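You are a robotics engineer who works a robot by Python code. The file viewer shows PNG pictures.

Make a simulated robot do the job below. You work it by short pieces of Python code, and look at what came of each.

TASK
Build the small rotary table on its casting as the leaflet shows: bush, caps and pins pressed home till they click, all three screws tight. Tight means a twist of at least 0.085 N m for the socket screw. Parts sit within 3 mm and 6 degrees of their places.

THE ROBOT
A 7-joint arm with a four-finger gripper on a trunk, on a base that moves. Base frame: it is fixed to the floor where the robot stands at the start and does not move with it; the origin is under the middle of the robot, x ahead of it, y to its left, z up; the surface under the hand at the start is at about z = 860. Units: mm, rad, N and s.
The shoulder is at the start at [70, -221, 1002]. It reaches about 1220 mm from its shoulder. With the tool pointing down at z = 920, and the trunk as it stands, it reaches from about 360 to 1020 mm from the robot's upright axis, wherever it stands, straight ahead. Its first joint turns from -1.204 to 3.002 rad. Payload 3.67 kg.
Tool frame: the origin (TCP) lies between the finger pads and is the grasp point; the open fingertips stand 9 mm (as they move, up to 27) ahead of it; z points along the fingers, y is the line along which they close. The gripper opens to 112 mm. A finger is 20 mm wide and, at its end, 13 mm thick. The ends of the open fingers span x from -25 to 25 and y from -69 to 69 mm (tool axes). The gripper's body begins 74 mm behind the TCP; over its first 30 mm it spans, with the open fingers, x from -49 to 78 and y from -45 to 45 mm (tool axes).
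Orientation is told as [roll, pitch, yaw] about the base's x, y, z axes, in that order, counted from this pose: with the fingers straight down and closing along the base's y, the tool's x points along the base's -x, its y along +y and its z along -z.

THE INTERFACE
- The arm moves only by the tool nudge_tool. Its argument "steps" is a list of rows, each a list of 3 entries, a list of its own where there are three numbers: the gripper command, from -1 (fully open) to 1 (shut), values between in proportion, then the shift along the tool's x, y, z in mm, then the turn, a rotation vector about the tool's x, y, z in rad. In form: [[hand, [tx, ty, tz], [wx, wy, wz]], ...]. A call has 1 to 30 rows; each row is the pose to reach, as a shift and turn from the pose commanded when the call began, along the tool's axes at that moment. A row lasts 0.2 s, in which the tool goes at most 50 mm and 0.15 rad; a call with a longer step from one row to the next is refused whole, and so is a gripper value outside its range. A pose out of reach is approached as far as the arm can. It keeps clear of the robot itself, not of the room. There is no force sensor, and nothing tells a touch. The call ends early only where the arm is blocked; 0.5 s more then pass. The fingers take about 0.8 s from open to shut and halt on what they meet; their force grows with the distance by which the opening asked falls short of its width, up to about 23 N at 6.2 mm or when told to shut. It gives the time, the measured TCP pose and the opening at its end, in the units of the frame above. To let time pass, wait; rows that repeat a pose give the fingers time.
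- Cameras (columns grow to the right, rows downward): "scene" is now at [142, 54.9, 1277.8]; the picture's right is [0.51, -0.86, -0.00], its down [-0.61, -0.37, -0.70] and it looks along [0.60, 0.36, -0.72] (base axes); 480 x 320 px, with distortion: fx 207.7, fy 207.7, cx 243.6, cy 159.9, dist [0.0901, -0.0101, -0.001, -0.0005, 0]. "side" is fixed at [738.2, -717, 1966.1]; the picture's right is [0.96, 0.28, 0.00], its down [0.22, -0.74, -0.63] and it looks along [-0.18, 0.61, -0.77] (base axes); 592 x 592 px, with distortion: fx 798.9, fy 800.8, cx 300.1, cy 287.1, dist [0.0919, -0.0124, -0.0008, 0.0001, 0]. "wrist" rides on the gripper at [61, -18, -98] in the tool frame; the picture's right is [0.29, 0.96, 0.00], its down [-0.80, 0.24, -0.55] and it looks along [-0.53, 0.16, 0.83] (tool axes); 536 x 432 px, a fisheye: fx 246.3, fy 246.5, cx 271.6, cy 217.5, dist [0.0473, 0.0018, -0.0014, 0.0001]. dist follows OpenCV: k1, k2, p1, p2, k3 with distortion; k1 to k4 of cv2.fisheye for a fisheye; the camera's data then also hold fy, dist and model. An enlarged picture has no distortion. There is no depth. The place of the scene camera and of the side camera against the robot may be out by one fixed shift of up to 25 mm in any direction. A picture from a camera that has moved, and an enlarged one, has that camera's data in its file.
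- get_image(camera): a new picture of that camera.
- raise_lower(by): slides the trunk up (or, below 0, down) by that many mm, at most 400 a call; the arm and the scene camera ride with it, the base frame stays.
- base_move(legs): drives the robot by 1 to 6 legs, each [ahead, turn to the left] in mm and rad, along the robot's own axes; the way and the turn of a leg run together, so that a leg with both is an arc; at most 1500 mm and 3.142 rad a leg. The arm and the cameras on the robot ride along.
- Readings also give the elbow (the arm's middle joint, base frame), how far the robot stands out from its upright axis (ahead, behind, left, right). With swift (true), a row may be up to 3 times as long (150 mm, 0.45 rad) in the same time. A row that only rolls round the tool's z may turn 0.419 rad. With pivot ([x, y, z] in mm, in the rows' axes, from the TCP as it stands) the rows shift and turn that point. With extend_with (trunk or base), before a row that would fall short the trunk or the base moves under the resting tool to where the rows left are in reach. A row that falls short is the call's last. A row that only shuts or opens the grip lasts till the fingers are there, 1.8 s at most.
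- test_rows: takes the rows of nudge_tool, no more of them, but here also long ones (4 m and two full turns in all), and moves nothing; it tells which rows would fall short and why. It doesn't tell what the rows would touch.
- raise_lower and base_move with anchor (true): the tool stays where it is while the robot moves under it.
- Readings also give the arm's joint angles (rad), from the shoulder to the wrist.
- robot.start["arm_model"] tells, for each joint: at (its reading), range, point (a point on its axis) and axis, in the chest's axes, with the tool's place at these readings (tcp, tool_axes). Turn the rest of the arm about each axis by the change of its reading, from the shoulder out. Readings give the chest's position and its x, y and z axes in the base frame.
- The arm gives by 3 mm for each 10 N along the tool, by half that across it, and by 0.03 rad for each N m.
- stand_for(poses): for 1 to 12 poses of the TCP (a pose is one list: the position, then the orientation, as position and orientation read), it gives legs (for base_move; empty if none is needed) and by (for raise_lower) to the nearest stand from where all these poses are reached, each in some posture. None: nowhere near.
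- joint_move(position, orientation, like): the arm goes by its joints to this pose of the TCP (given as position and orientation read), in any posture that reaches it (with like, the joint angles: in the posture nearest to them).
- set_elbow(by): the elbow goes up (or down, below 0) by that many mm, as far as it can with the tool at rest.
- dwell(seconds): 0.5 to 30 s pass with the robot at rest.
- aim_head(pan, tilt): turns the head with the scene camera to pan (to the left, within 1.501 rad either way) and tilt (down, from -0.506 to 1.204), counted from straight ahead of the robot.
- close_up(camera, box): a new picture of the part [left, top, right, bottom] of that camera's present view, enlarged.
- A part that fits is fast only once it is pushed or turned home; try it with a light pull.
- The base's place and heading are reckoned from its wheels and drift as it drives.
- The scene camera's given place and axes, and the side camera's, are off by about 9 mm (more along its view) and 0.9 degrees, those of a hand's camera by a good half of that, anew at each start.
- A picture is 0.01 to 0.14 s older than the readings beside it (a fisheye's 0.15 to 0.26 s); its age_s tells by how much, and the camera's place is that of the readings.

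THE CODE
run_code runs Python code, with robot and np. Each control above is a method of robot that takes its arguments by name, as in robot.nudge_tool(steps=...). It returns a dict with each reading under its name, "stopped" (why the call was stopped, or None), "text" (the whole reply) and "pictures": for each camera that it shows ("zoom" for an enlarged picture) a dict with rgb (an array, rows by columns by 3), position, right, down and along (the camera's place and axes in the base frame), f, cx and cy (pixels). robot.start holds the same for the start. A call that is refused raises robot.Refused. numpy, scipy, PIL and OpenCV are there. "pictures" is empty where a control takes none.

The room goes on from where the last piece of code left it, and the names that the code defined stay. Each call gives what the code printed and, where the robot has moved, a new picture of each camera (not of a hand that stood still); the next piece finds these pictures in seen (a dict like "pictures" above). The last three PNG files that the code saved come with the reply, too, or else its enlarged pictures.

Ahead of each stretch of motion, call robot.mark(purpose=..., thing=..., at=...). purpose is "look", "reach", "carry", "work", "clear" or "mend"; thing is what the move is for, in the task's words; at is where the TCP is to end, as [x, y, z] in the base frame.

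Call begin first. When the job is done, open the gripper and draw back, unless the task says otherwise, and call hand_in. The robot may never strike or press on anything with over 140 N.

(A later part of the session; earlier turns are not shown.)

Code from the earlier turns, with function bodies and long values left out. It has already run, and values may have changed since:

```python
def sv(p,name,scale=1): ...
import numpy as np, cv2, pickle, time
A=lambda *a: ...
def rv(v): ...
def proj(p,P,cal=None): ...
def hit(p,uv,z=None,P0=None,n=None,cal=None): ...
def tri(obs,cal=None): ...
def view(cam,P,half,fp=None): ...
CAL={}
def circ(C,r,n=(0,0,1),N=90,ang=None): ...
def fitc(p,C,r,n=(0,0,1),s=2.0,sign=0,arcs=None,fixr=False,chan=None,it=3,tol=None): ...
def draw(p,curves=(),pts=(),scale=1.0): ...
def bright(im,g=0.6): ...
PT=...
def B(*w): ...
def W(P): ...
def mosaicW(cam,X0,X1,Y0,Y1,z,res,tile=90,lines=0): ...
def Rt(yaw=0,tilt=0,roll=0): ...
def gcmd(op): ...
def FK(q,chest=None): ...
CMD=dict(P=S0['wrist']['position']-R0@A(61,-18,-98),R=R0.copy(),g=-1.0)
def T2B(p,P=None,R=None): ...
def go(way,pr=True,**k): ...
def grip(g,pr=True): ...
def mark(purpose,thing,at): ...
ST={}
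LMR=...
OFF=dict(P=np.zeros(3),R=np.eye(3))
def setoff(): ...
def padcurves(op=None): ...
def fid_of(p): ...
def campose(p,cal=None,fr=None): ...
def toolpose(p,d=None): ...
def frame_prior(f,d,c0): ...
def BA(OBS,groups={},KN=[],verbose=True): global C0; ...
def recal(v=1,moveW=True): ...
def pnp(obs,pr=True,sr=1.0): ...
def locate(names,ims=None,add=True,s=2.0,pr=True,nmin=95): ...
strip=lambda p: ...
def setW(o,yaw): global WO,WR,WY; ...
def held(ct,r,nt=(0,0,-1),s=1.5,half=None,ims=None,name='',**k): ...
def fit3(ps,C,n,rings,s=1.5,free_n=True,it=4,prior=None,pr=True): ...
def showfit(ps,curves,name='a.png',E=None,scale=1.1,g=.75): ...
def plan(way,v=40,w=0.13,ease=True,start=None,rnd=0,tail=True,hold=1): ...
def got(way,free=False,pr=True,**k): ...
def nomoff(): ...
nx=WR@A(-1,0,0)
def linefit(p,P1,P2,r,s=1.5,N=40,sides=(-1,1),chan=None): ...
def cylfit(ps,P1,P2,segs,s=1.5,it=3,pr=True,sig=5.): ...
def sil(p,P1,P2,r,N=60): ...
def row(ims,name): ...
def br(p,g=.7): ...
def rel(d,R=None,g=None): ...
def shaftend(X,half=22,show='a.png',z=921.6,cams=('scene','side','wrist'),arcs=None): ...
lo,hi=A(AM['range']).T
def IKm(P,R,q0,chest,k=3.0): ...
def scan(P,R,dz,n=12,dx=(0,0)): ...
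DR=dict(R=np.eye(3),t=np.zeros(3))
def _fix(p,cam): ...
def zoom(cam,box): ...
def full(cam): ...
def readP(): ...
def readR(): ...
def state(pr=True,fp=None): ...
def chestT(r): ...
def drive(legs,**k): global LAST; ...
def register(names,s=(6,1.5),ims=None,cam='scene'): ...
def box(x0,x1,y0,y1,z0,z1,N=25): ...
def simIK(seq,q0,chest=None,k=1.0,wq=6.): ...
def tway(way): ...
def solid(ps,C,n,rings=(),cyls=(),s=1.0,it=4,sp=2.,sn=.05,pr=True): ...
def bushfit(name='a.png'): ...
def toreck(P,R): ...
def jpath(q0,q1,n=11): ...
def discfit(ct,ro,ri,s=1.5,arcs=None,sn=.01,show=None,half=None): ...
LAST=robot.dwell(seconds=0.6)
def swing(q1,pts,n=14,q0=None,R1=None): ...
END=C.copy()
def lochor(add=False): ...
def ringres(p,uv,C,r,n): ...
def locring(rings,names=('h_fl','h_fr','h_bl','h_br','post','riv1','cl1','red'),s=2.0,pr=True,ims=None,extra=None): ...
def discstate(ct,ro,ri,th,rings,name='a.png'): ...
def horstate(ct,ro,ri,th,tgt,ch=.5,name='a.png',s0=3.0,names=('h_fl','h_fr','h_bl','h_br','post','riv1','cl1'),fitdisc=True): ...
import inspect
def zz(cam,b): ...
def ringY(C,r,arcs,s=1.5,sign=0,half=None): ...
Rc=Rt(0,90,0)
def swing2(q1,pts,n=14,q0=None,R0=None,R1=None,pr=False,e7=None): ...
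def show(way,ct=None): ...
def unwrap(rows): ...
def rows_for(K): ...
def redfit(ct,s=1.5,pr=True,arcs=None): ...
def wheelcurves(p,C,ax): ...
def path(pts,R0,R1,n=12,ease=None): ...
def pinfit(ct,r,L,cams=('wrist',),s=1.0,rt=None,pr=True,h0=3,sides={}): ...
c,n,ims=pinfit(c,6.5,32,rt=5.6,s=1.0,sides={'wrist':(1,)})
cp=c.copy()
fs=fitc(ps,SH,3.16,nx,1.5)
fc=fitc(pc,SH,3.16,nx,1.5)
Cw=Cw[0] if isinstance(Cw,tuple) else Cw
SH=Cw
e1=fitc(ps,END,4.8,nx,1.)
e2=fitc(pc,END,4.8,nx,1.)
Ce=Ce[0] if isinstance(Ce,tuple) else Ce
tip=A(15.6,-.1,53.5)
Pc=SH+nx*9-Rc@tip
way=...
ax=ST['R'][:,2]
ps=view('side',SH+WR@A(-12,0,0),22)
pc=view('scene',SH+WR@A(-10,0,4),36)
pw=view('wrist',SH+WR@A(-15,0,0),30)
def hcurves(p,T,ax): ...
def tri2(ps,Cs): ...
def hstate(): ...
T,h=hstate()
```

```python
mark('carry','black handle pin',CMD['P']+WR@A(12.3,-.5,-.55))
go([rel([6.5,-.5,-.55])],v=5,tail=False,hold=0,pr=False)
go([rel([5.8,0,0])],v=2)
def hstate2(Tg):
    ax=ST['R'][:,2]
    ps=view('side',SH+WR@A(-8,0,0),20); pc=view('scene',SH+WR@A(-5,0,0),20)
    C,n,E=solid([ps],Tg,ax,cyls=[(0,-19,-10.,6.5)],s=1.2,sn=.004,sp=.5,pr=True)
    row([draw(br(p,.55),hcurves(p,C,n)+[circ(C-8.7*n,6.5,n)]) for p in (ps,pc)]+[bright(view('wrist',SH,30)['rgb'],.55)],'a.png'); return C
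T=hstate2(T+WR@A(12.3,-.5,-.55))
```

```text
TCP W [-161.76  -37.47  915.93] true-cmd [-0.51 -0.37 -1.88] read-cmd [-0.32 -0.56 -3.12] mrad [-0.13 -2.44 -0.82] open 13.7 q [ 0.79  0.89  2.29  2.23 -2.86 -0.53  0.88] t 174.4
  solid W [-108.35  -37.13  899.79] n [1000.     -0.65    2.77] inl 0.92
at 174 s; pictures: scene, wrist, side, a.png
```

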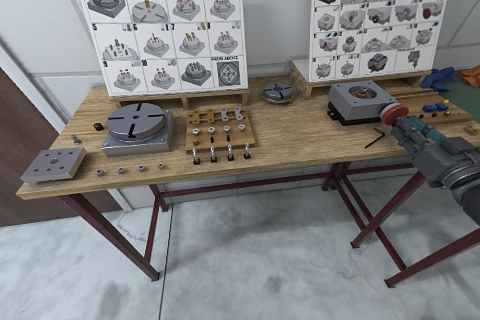

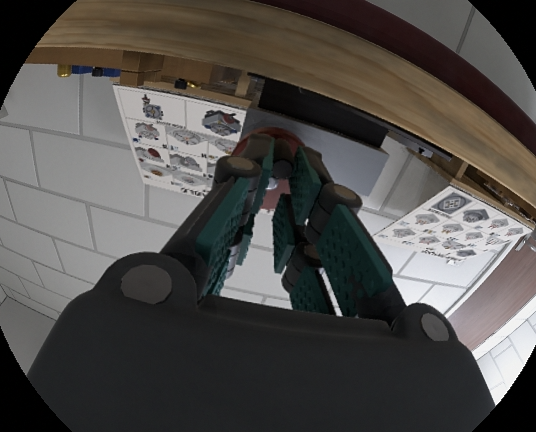

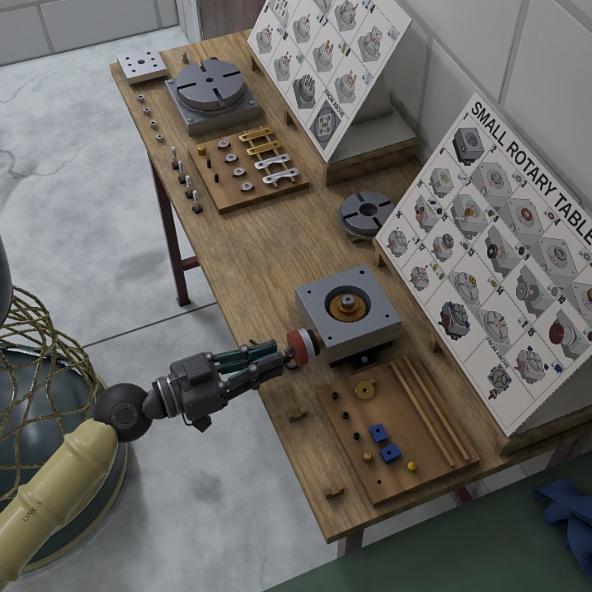

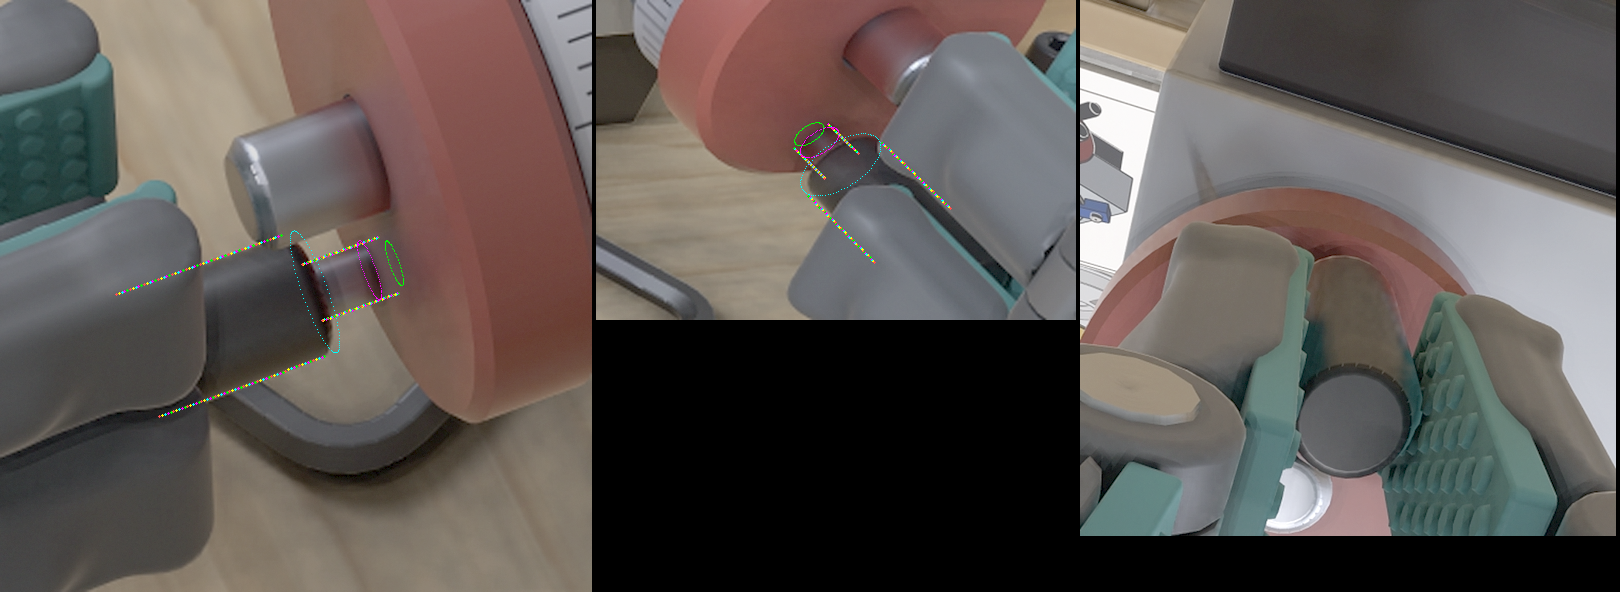

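```python
mark('work','black handle pin',CMD['P']+WR@A(11.5,0,0))
go([rel([11.5,0,0])],v=2.5)
def hshot():
    ps=view('side',SH+WR@A(-8,0,4),20); pc=view('scene',SH+WR@A(-5,0,4),20)
    c,n,ims=pinfit(cp,6.5,32,rt=5.6,s=1.0,sides={'wrist':(1,)})
    row([draw(br(p,.55),[circ(SH,6.0,nx),circ(END,4.8,nx)]) for p in (ps,pc)]+ims,'a.png')
hshot()
```

```text
TCP W [-155.44  -38.31  916.41] true-cmd [-5.7  -1.21 -1.4 ] read-cmd [-4.   -0.68 -1.72] mrad [-0.38  1.85 -2.2 ] open 13.7 q [ 0.8   0.88  2.29  2.22 -2.86 -0.54  0.87] t 175.9
  pin tool [15.73  0.51 10.51] n [ -82.5    88.01 -992.7 ] W [-144.96  -37.83  900.66]
at 176 s; pictures: scene, wrist, side, a.png
```

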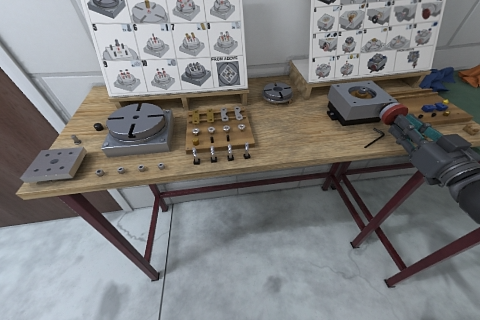

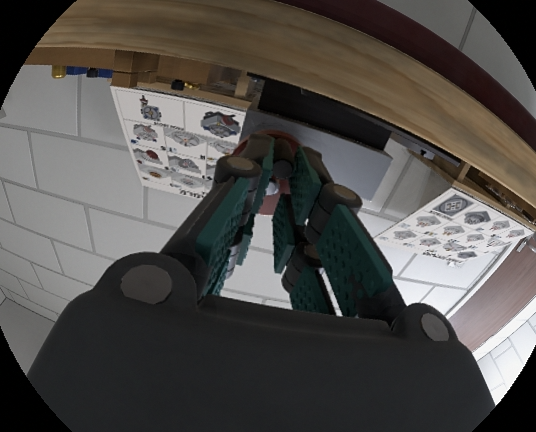

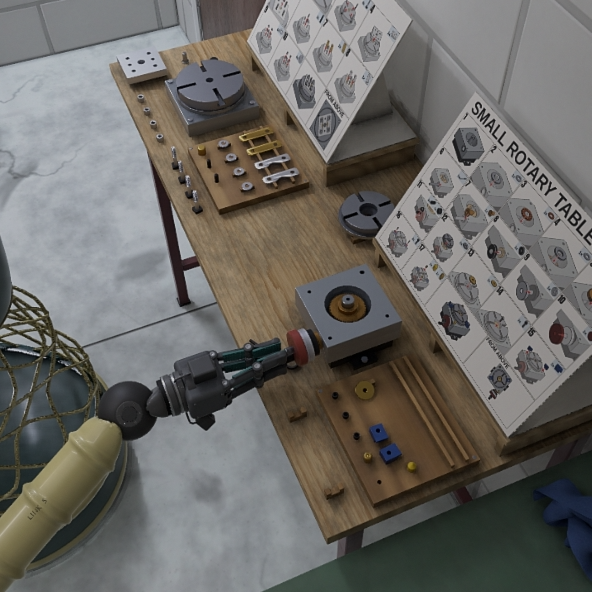

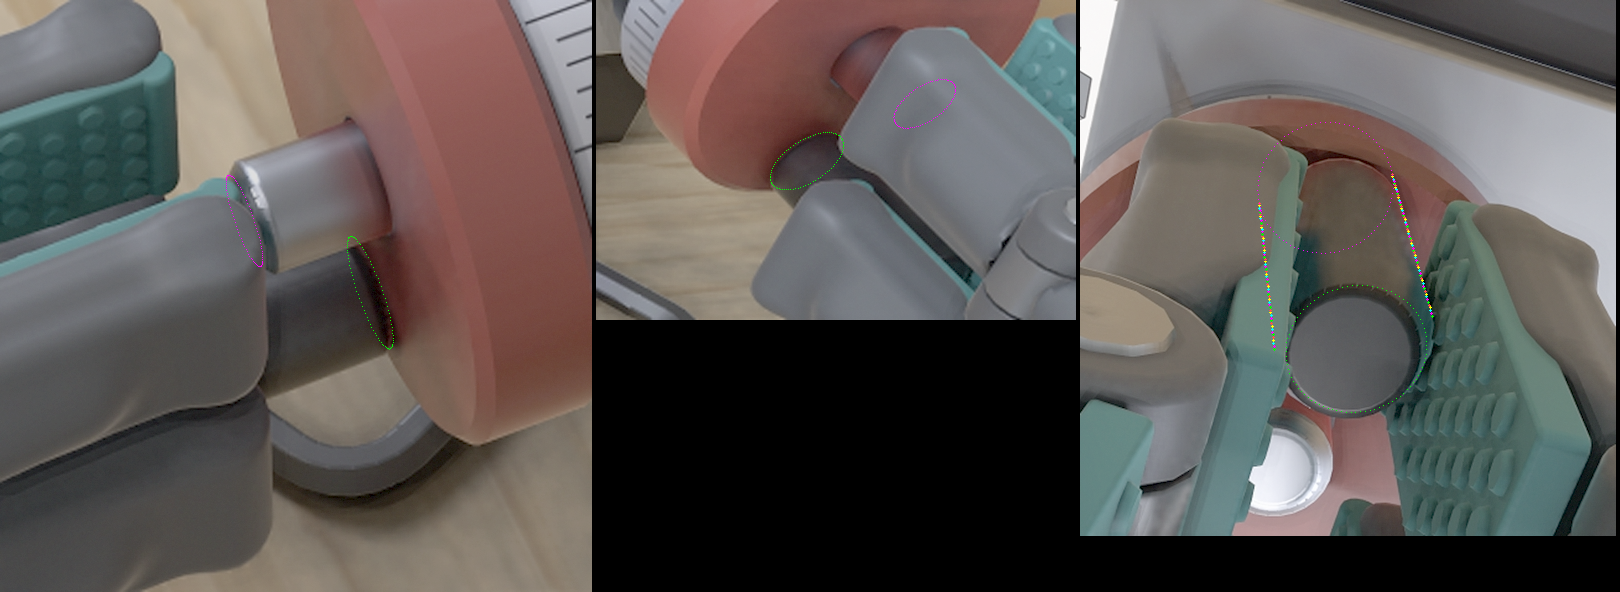

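```python
p0=view('side',SH+WR@A(-3,0,-1),10)
go([rel([3,0,0])],v=2.5)
p1=view('side',SH+WR@A(-3,0,-1),10)
row([bright(p0['rgb'],.5),bright(p1['rgb'],.5),bright(view('wrist',SH+WR@A(-20,0,0),18)['rgb'],.5)],'a.png')
```

```text
TCP W [-154.15  -37.15  916.46] true-cmd [-7.4  -0.05 -1.36] read-cmd [-6.95 -0.47 -1.32] mrad [ 0.29  7.57 -1.75] open 13.7 q [ 0.81  0.88  2.28  2.22 -2.85 -0.54  0.87] t 176.7
at 177 s; pictures: scene, wrist, side, a.png
```

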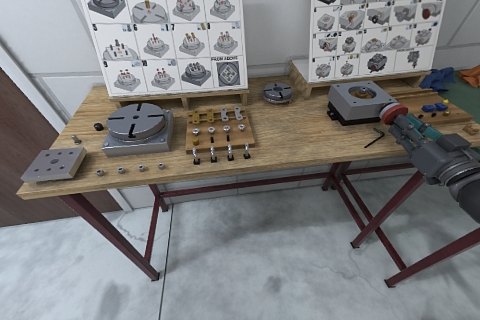

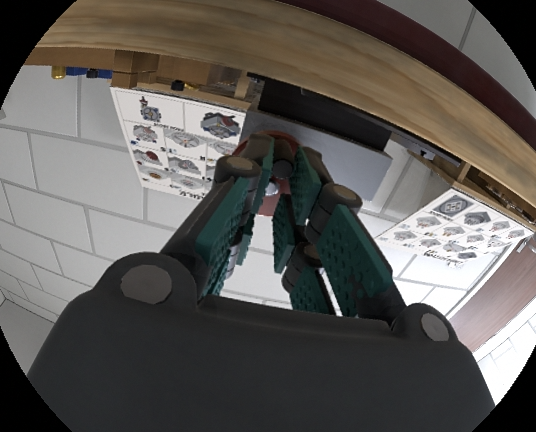

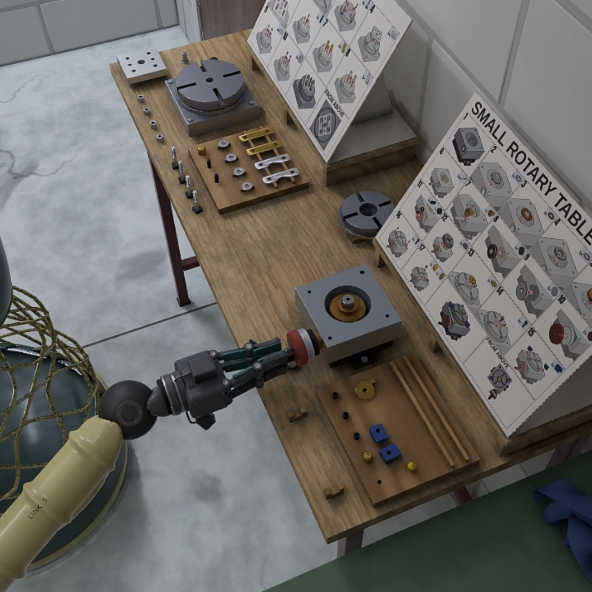

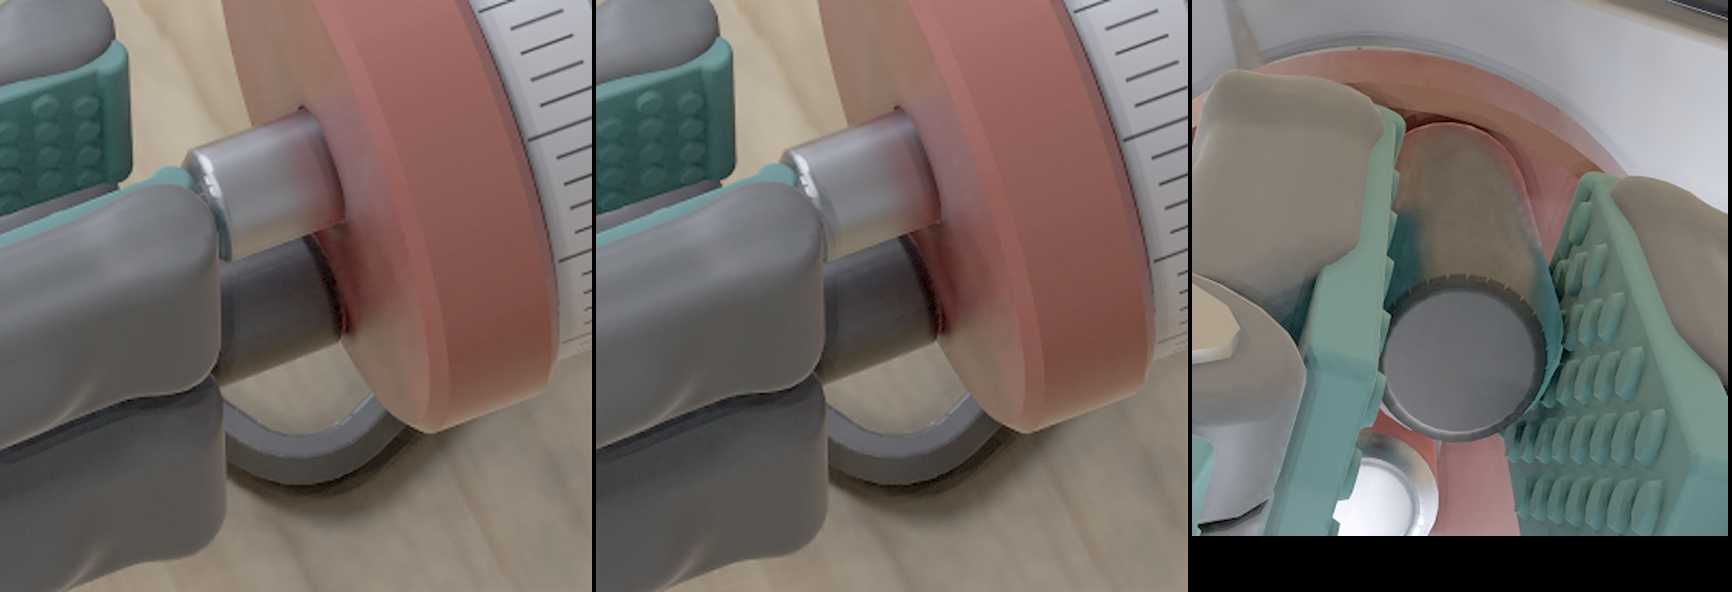

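```python
mark('work','black handle pin',CMD['P']+WR@A(-9.2,0,0))
go([rel([-9.2,0,0])],v=4)
p2=view('side',SH+WR@A(-3,0,-1),10)
row([bright(p1['rgb'],.5),bright(p2['rgb'],.5)],'a.png')
```

```text
TCP W [-155.06  -37.6   917.09] true-cmd [ 0.88 -0.5  -0.72] read-cmd [ 1.24 -0.28 -1.62] mrad [ 1.19  1.31 -0.86] open 13.7 q [ 0.8   0.88  2.29  2.22 -2.86 -0.53  0.88] t 177.7
at 178 s; pictures: scene, wrist, side, a.png
```

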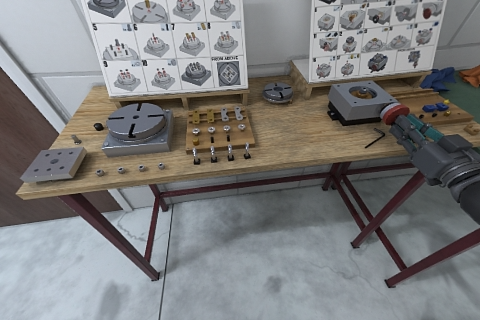

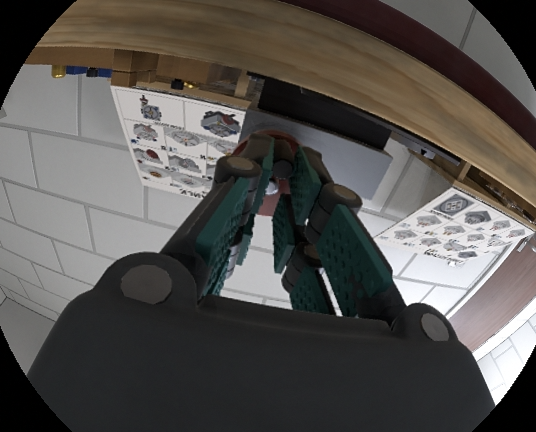

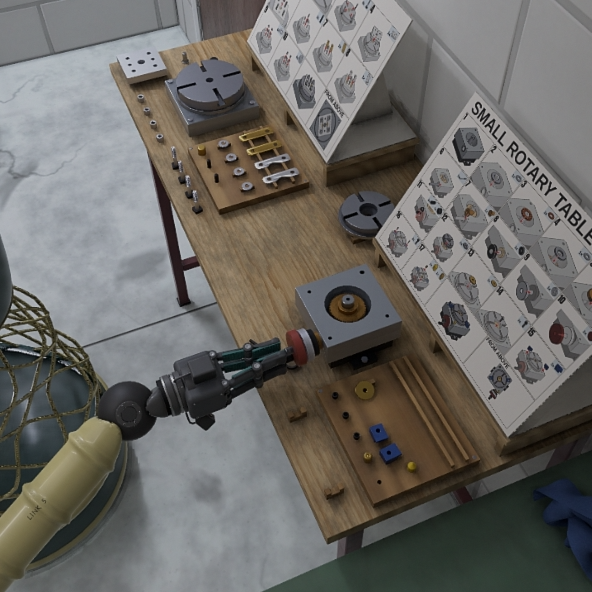

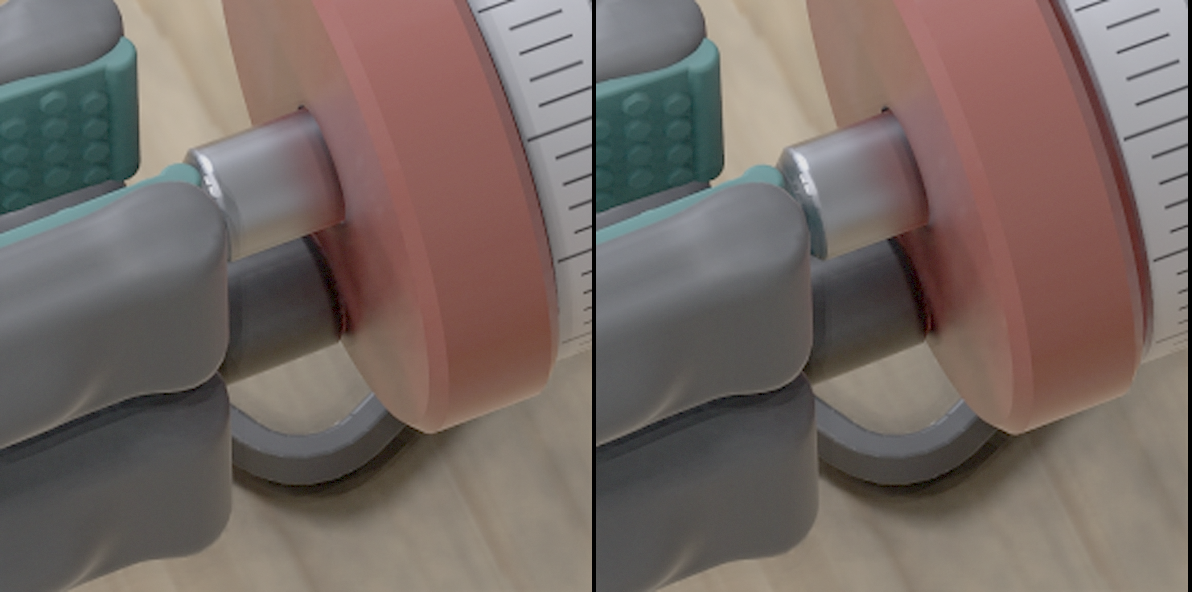

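```python
import dis
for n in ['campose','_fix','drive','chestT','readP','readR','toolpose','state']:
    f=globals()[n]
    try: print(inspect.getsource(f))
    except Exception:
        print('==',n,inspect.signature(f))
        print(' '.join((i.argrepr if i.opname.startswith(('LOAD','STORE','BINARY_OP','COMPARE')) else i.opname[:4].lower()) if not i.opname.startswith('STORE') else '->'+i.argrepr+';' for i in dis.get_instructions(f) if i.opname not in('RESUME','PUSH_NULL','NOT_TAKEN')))
np.set_printoptions(precision=4); print(CAL); print({k:W(v) for k,v in PT.items()},LMR); np.set_printoptions(precision=2)
```

```text
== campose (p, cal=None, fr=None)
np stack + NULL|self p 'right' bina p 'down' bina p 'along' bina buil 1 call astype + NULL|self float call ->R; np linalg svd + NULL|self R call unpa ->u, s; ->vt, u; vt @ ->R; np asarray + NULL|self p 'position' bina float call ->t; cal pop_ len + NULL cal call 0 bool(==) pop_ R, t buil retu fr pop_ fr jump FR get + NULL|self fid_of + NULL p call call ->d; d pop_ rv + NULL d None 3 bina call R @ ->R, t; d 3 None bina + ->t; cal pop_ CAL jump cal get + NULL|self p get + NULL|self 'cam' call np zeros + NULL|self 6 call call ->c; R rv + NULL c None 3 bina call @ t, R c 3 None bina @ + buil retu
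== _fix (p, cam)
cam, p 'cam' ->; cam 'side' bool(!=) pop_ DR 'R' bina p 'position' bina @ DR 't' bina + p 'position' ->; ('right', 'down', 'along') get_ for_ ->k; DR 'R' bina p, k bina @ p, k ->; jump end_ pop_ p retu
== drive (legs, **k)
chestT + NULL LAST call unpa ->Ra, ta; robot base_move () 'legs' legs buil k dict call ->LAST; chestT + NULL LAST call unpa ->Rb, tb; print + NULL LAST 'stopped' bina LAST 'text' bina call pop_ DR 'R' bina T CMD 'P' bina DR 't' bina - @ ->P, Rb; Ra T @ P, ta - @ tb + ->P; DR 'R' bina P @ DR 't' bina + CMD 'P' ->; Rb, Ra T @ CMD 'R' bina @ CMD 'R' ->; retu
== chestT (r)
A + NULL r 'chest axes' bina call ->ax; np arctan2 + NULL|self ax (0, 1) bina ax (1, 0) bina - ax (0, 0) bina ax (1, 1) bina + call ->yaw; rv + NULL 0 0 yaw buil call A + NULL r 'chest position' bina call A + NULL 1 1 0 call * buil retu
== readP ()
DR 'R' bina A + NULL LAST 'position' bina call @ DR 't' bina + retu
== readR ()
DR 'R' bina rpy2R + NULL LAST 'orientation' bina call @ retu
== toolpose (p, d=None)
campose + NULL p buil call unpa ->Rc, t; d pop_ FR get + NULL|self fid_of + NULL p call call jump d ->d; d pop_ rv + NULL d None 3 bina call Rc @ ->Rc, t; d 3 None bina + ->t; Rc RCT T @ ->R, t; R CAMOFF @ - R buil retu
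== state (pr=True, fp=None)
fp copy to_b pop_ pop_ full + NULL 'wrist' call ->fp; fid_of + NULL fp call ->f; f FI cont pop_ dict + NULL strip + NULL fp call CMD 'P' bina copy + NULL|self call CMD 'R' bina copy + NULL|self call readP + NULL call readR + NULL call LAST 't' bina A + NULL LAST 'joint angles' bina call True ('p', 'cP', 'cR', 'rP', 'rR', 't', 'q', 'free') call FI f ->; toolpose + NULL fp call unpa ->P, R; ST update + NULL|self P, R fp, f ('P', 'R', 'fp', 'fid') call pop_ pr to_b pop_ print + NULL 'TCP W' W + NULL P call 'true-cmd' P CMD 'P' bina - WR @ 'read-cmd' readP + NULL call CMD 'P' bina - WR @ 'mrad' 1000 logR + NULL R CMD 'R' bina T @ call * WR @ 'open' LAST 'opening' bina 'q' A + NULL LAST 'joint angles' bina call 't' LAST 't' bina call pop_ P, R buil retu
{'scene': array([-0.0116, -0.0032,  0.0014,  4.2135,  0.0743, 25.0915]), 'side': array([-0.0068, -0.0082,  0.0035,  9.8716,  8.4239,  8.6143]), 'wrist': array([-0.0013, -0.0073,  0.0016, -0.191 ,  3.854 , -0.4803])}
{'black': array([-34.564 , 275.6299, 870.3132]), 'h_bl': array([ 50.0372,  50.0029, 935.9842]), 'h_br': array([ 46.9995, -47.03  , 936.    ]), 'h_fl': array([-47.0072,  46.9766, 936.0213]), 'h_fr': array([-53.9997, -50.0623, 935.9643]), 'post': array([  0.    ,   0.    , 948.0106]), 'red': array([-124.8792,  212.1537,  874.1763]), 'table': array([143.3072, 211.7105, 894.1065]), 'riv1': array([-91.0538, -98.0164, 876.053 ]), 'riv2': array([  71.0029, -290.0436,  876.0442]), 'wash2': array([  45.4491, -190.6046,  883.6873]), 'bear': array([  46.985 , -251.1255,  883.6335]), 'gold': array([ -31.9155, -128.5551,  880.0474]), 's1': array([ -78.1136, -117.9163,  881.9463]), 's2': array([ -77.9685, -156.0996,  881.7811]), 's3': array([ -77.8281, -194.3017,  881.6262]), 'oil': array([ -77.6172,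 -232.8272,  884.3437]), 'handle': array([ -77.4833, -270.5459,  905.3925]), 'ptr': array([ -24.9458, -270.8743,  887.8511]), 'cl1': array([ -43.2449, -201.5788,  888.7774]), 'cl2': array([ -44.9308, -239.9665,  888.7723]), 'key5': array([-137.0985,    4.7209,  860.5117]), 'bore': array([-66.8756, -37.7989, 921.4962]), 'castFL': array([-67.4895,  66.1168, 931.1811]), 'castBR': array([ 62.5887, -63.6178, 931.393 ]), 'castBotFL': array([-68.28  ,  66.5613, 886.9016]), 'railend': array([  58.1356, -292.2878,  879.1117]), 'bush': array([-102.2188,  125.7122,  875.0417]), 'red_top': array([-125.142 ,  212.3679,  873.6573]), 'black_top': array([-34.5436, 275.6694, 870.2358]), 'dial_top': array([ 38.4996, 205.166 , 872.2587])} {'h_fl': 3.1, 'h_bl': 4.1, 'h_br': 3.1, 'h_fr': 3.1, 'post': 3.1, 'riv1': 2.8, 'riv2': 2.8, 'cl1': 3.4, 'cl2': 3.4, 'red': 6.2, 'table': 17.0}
at 178 s; pictures: none, as the robot has not moved
```

```python
Rb,tb=chestT(LAST); AX=DR['R']@tb+DR['t']; print('axis',W(AX))
def turned(P,R,d,fw=0):
    Q=rv([0,0,-np.radians(d)]); return Q@(P-AX)+AX-Rb@A(fw,0,0),Q@R
def scan2(P,R,n=10):
    rng=np.random.default_rng(1); out=[]; P,R=toreck(P,R)
    for i in range(n):
        q,e=IKm(P,R,rng.uniform(lo,hi)*.8+.1*(lo+hi),None)
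        if e<2 and not any(np.abs(q-o[1]).max()<.3 for o in out): out.append((np.min(np.minimum(q-lo,hi-q)),q,FK(q)[2][3][2]))
    for m,q,el in sorted(out,key=lambda o:-o[0])[:3]: print('      m %.2f'%m,q,'elbow z',round(el))
CAPP=B(39,778,879)
for d in (25,35):
    print('turn',d)
    for nm,P,R in [('cap',B(25,778,890),Rt(0)),('level',B(-150,-37,906),Rc),('ptr',B(-30,-270,905),Rt(0)),('table',B(143,211,905),Rt(0)),('post',B(0,0,1000),Rt(0))]:
        print('   ',nm); scan2(*turned(P,R,d))
ps=view('side',CAPP,50); pc=view('scene',CAPP,70)
row([bright(ps['rgb'],.6),bright(pc['rgb'],.6)],'a.png')
m=mosaicW('scene',-200,200,480,920,860,.5,lines=20); sv(m,'b.png')
```

```text
axis [-686.11  487.42    0.4 ]
turn 25
    cap
      m 0.06 [ 1.84 -0.34  1.48  1.15  1.88  1.51 -1.93] elbow z 1127
      m 0.05 [ 1.88 -0.35  1.44  1.15 -1.21 -1.48  1.2 ] elbow z 1141
    level
      m 0.11 [ 2.57  0.4  -0.38  2.4  -0.79  1.46 -0.03] elbow z 1380
      m 0.11 [ 1.77  1.61  1.13  2.4  -0.44  0.57 -1.27] elbow z 988
      m 0.07 [ 0.36 -0.13 -2.5   2.4  -2.34 -1.44 -0.58] elbow z 526
    ptr
      m 0.66 [ 2.31  0.85  0.54  1.3  -0.99 -1.33 -0.12] elbow z 1220
      m 0.26 [ 1.99 -0.15 -1.16  1.3  -2.07  1.38  1.87] elbow z 1199
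      m 0.16 [-1.    2.18 -2.25  1.3  -1.21 -1.48 -0.05] elbow z 1156
    table
      m 0.69 [ 2.14  0.29  0.85  1.34 -0.88 -1.25  0.48] elbow z 1254
      m 0.47 [ 1.91  0.42  1.27  1.34  1.91  1.49 -2.53] elbow z 1154
      m 0.02 [ 2.37 -0.39 -0.19  1.34 -2.68  1.08  2.79] elbow z 1323
    post
      m 0.59 [ 2.36  0.72  0.82  1.59 -1.   -1.42  0.35] elbow z 1274
      m 0.30 [ 2.14  0.82  1.17  1.59  1.95  1.6  -2.7 ] elbow z 1194
      m 0.21 [-0.91  2.36 -2.12  1.59 -1.12 -1.53  0.41] elbow z 1226
turn 35
    cap
      m 0.27 [ 1.87 -0.14  1.41  1.28  1.92  1.47 -1.85] elbow z 1148
      m 0.25 [ 1.93 -0.15  1.33  1.28 -1.14 -1.41  1.27] elbow z 1174
    level
      m 0.06 [ 0.27  0.02 -2.32  2.45 -2.25 -1.4  -0.49] elbow z 507
      m 0.06 [ 2.59  0.42 -0.65  2.45 -0.84  1.59  0.04] elbow z 1385
      m 0.06 [ 1.98  1.95  1.    2.45 -0.26  0.47 -1.55] elbow z 919
    ptr
      m 0.47 [ 2.37  1.2   0.72  1.39 -1.3  -1.54 -0.01] elbow z 1132
      m 0.41 [ 2.    0.   -1.25  1.39 -2.07  1.36  1.79] elbow z 1209
      m 0.27 [-0.88  1.9  -2.24  1.39 -1.37 -1.59 -0.  ] elbow z 1107
    table
      m 0.76 [ 2.21  0.52  0.78  1.48 -0.95 -1.25  0.55] elbow z 1257
      m 0.53 [ 1.98  0.65  1.18  1.48  1.91  1.47 -2.48] elbow z 1162
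      m 0.07 [ 2.37 -0.33 -0.38  1.48 -2.57  1.06  2.68] elbow z 1336
    post
      m 0.47 [ 2.43  0.99  0.82  1.69 -1.14 -1.54  0.44] elbow z 1220
      m 0.35 [-0.81  2.12 -2.18  1.69 -1.2  -1.61  0.47] elbow z 1191
      m 0.34 [ 2.29  1.04  1.04  1.69  1.92  1.64 -2.66] elbow z 1178
at 178 s; pictures: a.png, b.png
```

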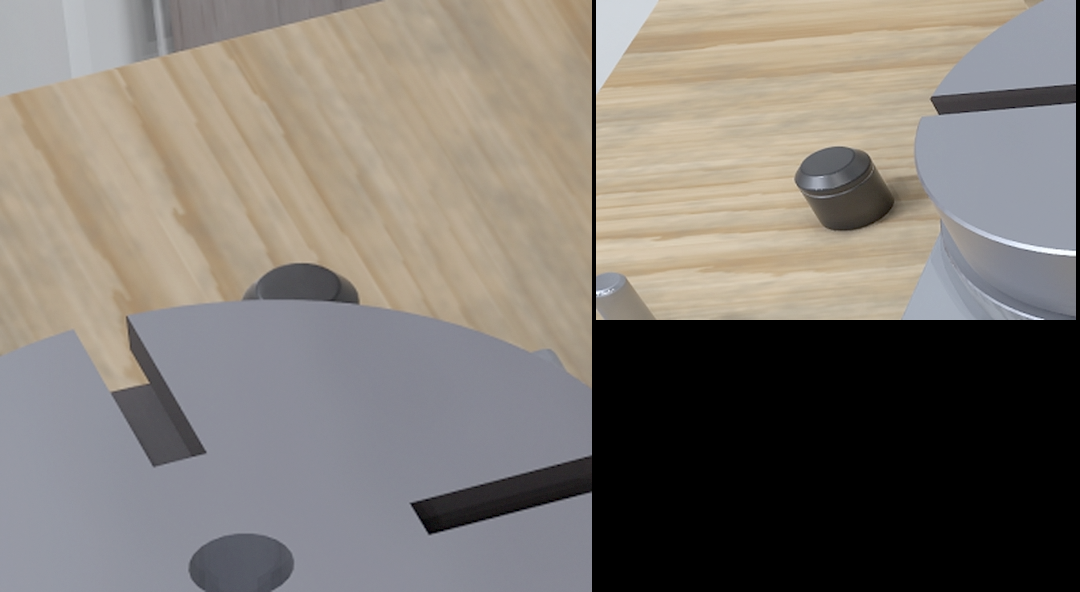

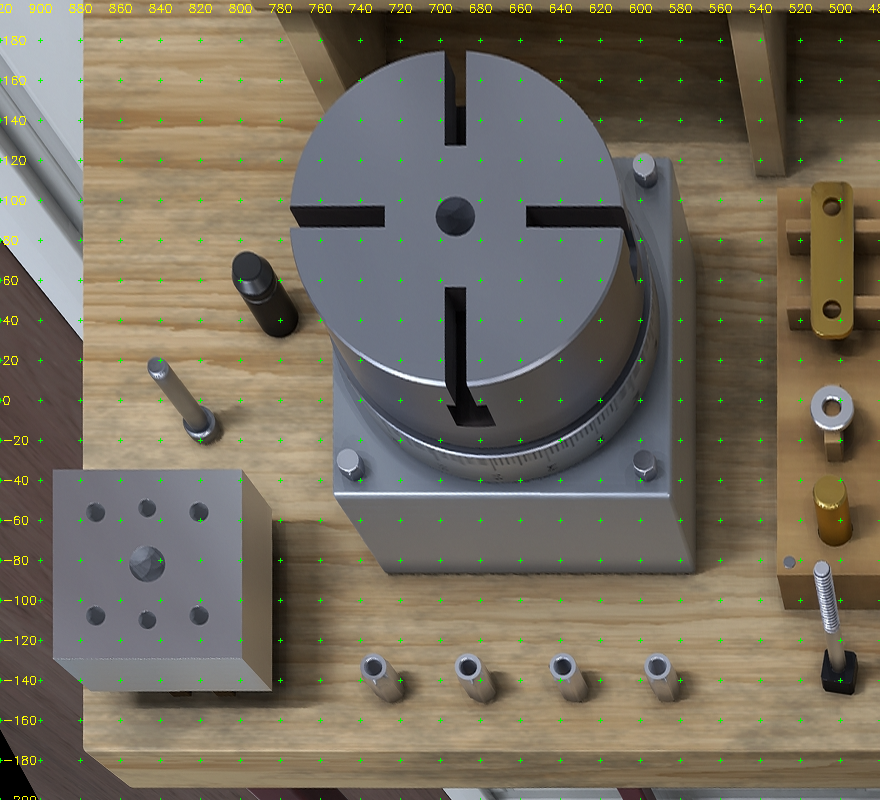

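```python
CAPP=B(41,781,877)
Pcar=B(-10,262,1000); Rcar=Rt(-40)
Pp=CMD['P']+WR@A(2.8,0,0)
back=Pp+WR@A(-26,0,1)
way=[(back,CMD['R'],gcmd(34))]+path([back,B(-192,-28,930),B(-190,40,975),B(-120,170,1003),Pcar],CMD['R'],Rcar,n=12)
show(way); print(tway(way))
q0=A(LAST['joint angles'])
seq=plan(way,v=38,w=.11,rnd=12); print(len(seq))
for q,e in simIK(seq,q0)[::2]: print(q,round(e,1),W(DR['R']@FK(q)[2][3]+DR['t']).round())
scan2(*turned(B(56,781,890),Rt(0),40))
```

```text
[-179.  -37.  919.] [ 1.  0. -0.] tip [-153.  -37.  919.] box [-269.  -37.  968.] cam [-267.  -55.  834.] 
[-192.  -17.  937.] [ 0.99 -0.04 -0.13] tip [-166.  -18.  934.] box [-275.  -15.  997.] cam [-290.  -27.  864.] 
[-191.   11.  956.] [ 0.96 -0.08 -0.25] tip [-166.    9.  949.] box [-266.   13. 1025.] cam [-298.    8.  894.] 
[-190.   38.  974.] [ 0.92 -0.11 -0.37] tip [-166.   35.  964.] box [-256.   40. 1053.] cam [-304.   43.  926.] 
[-176.   67.  981.] [ 0.86 -0.13 -0.49] tip [-153.   63.  968.] box [-231.   67. 1067.] cam [-294.   79.  948.] 
[-160.   95.  987.] [ 0.79 -0.14 -0.6 ] tip [-140.   91.  971.] box [-204.   94. 1079.] cam [-281.  114.  970.] 
[-145.  123.  993.] [ 0.7  -0.15 -0.7 ] tip [-127.  120.  975.] box [-177.  120. 1090.] cam [-266.  148.  992.] 
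[-130.  152.  999.] [ 0.6  -0.14 -0.79] tip [-114.  148.  979.] box [-150.  145. 1099.] cam [-249.  182. 1015.] 
[-111.  178. 1003.] [ 0.49 -0.13 -0.86] tip [-98. 174. 980.] box [-119.  167. 1104.] cam [-225.  212. 1035.] 
[ -86.  199. 1002.] [ 0.37 -0.11 -0.92] tip [-76. 196. 978.] box [ -81.  183. 1103.] cam [-194.  236. 1049.] 
[ -60.  220. 1001.] [ 0.25 -0.08 -0.96] tip [-54. 218. 976.] box [ -44.  199. 1101.] cam [-160.  259. 1064.] 
[ -35.  241. 1001.] [ 0.13 -0.04 -0.99] tip [-32. 240. 975.] box [  -8.  215. 1096.] cam [-124.  282. 1076.] 
[ -10.  262. 1000.] [ 0. -0. -1.] tip [-10. 262. 974.] box [  28.  231. 1090.] cam [ -87.  303. 1088.] 
every row is in reach
22
[ 0.79  0.88  2.3   2.23 -2.85 -0.53  0.87] 0.0 [-814. -194.  773.]
[ 0.83  0.92  2.29  2.31 -2.77 -0.66  0.89] 0.0 [-825. -203.  794.]
[ 1.01  0.85  2.24  2.38 -2.57 -1.03  0.94] 0.1 [-766. -219.  829.]
[ 1.19  0.71  2.19  2.37 -2.41 -1.35  1.04] 0.0 [-677. -222.  867.]
[ 1.32  0.55  2.14  2.28 -2.25 -1.59  1.16] 0.0 [-586. -204.  907.]
[ 1.42  0.4   2.11  2.15 -2.09 -1.76  1.28] 0.0 [-509. -173.  946.]
[ 1.49  0.27  2.07  1.98 -1.93 -1.87  1.38] 0.0 [-449. -134.  978.]
[ 1.54  0.14  2.03  1.77 -1.78 -1.92  1.44] 0.0 [-400.  -91. 1002.]
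[ 1.58  0.03  2.    1.56 -1.65 -1.96  1.48] 0.0 [-362.  -47. 1022.]
[ 1.61 -0.01  1.97  1.47 -1.58 -1.96  1.49] 0.0 [-351.  -30. 1036.]
[ 1.63 -0.01  1.94  1.46 -1.55 -1.94  1.49] 0.0 [-351.  -29. 1047.]
      m 0.34 [ 1.88 -0.06  1.36  1.25  1.93  1.46 -1.88] elbow z 1150
      m 0.32 [ 1.95 -0.08  1.26  1.25 -1.1  -1.39  1.23] elbow z 1182
at 178 s; pictures: scene, wrist, side
```

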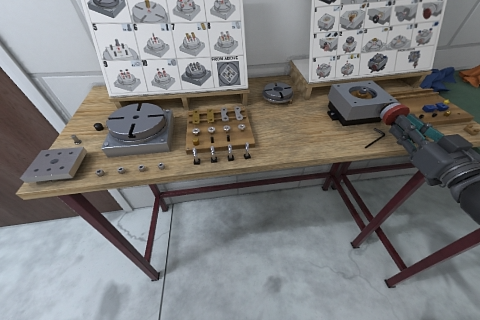

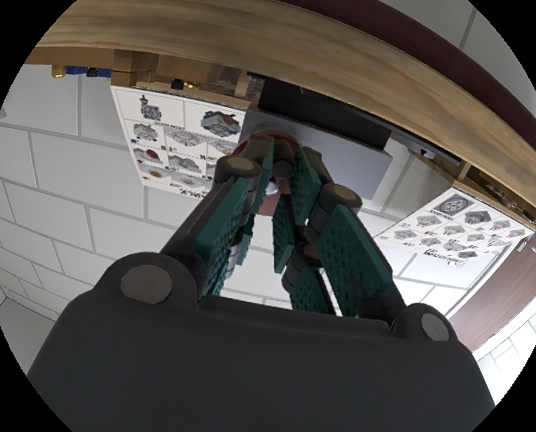

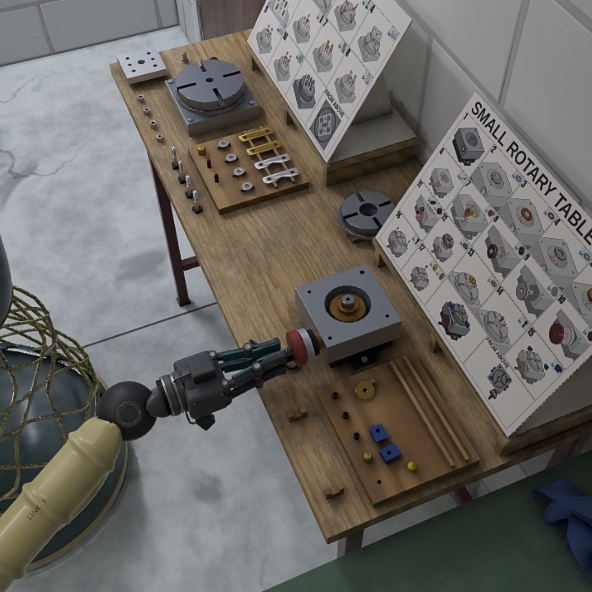

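```python
mark('work','black handle pin',Pp)
go([(Pp,CMD['R'])],v=3,pr=False)
mark('clear','black handle pin',back)
grip(gcmd(34))
go([(back,CMD['R'])],v=18,tail=False,hold=0,pr=False)
mark('reach','black cap',Pcar)
OFF.update(P=WR@A(0.3,0,-2.2),R=np.eye(3))
got(way[1:],v=38,w=.11,rnd=12)
print('elbow',W(A(LAST['elbow'])))
ps=view('side',B(-118,-37,915),45); pc=view('scene',B(-118,-37,915),55)
row([draw(br(p,.6),wheelcurves(p,B(-111,-37.5,921.3),-nx)+[circ(END,4.8,nx),circ(SH+nx*34,5,nx)]) for p in (ps,pc)],'a.png')
```

```text
TCP W [-153.55  -37.78  917.28] true-cmd [-0.4  -0.68 -0.54] read-cmd [-0.44 -0.81 -2.22] mrad [ 1.27 -0.57  0.86] open 34.6 q [ 0.8   0.87  2.29  2.22 -2.86 -0.53  0.87] t 179.0
TCP W [ -9.8  262.02 999.95] true-cmd [ 0.5   0.02 -2.25] read-cmd [ 1.99 -0.7  -3.5 ] mrad [-1.11 -2.16 -3.97] open 34.6 q [ 1.86  0.05  1.65  1.46 -1.29 -1.69  1.45] t 184.2
elbow [-377.41  -37.44 1154.73]
at 184 s; pictures: scene, wrist, side, a.png
```

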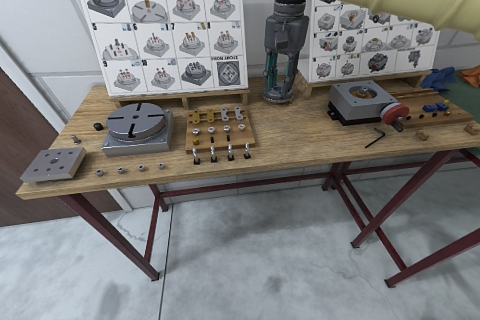

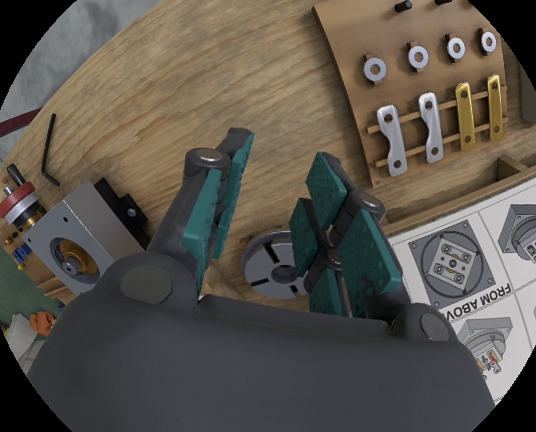

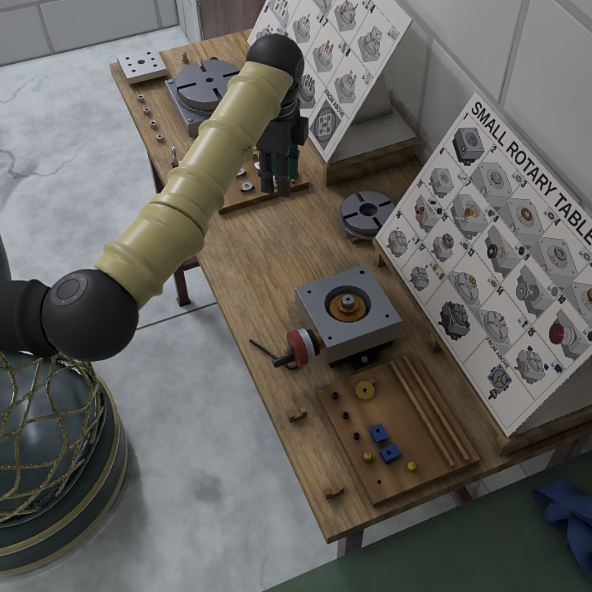

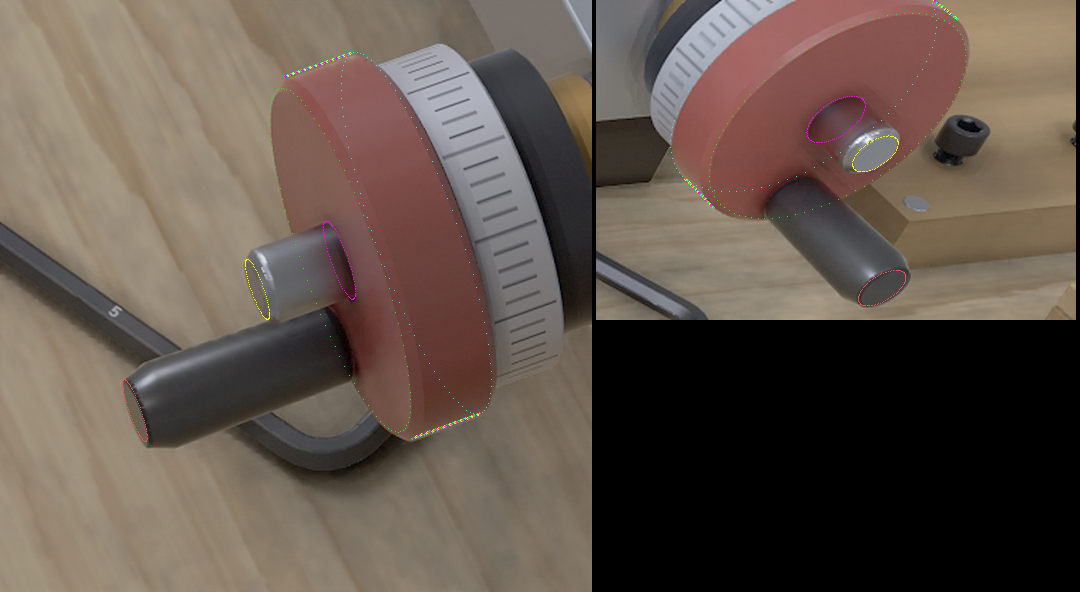

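```python
Q=rv([0,0,np.radians(40)])
mark('reach','black cap',Q@(Pcar-AX)+AX)
drive([[0,float(np.radians(40))]])
state()
pw=view('wrist',CAPP,45); pc=view('scene',CAPP,60)
row([draw(br(p,.6),[circ(CAPP,7),circ(CAPP-A(0,0,17),10)]) for p in (pw,pc)],'a.png')
```

```text
None t: 186.5
position: [91.0, 628.2, 1000.2]
orientation: [0.002, 0.0, 0.702]
opening: 34.6
joint angles: [1.864, 0.051, 1.646, 1.461, -1.29, -1.688, 1.449]
elbow: [321.7, 211.6, 1155.0]
trunk travel left (down, up): [-449.0, 391.0]
robot x, y, heading: [-244.9, -1.7, 0.708]
stands out: [716.0, 280.0, 300.0, 300.0]
chest position: [-246.4, -1.2, 1001.8]
chest axes: [[0.7567, 0.6538, -0.0003], [-0.6538, 0.7567, 0.0003], [0.0004, 0.0, 1.0]]
head pan, tilt: [0.539, 0.799]
TCP W [-25.46 756.76 999.56] true-cmd [ 1.44  0.84 -2.64] read-cmd [ 1.87  0.5  -1.6 ] mrad [ 0.04 -2.6  -1.34] open 34.6 q [ 1.86  0.05  1.65  1.46 -1.29 -1.69  1.45] t 186.5
at 187 s; pictures: scene, wrist, side, a.png
```

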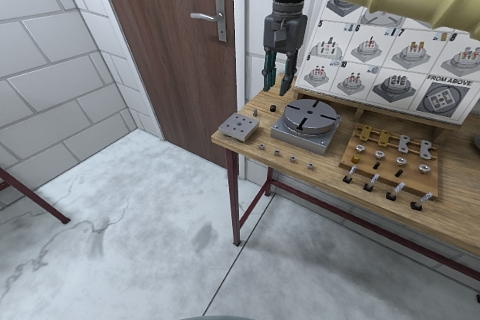

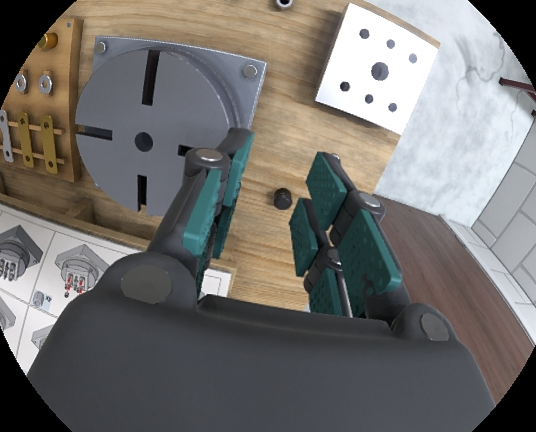

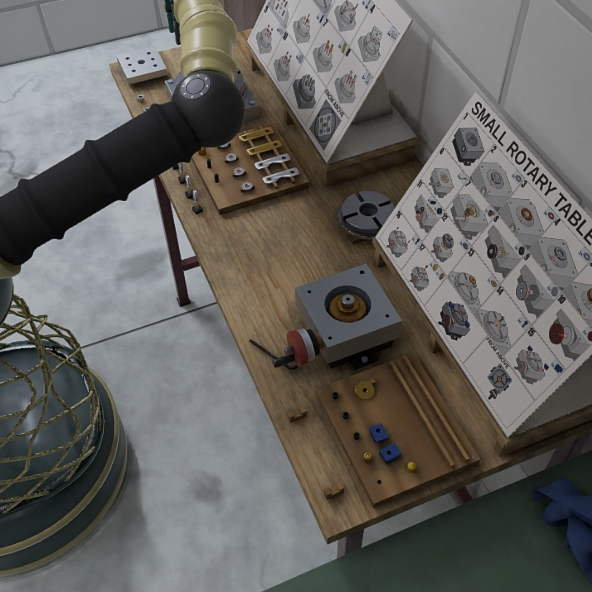

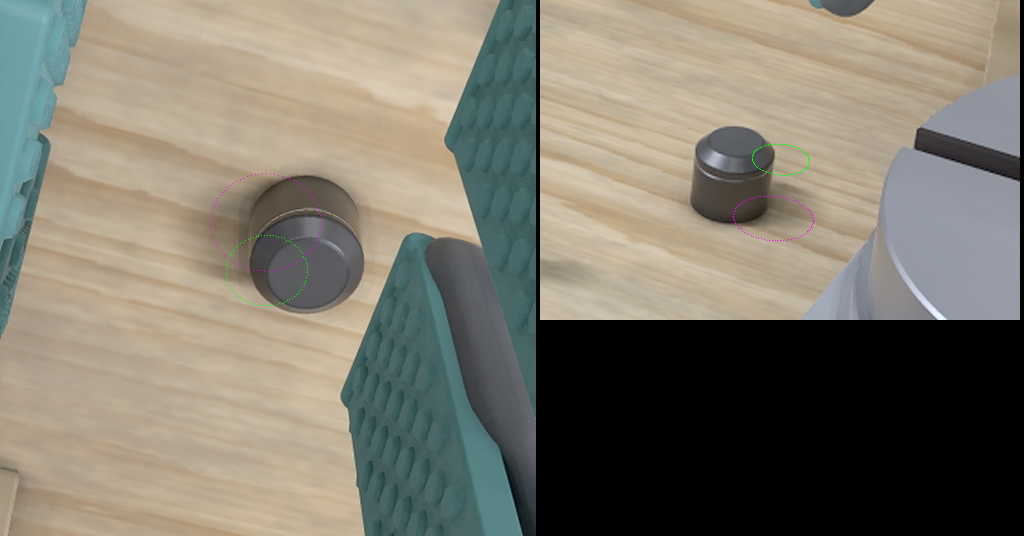

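```python
pw=view('wrist',CAPP+WR@A(0,7,-6),22)
Cg=hit(pw,proj(view('wrist',CAPP,45),CAPP),877) if False else None
p0=view('wrist',CAPP,45); Cg=hit(p0,A(308,272),877.5); print(W(Cg))
ft=fitc(pw,Cg,7,s=.8); print('top',W(ft['C']),ft['r'],ft['n'])
Cb=ft['C'].copy(); Cb[2]=860.3
ims=[]
for h in (16,18,20):
    C=hit(pw,proj(pw,ft['C']),860+h); Cb=C.copy(); Cb[2]=860
    ims.append(draw(br(pw,.55),[circ(C,ft['r']*(1104-860-h)/(1104-877.5)),circ(Cb,10),circ(C-A(0,0,3),10)]))
row(ims,'a.png')
```

```text
[ 38.49 787.68 878.13]
top [ 38.8  787.66 878.13] 7.212529109646395 79
at 187 s; pictures: a.png
```

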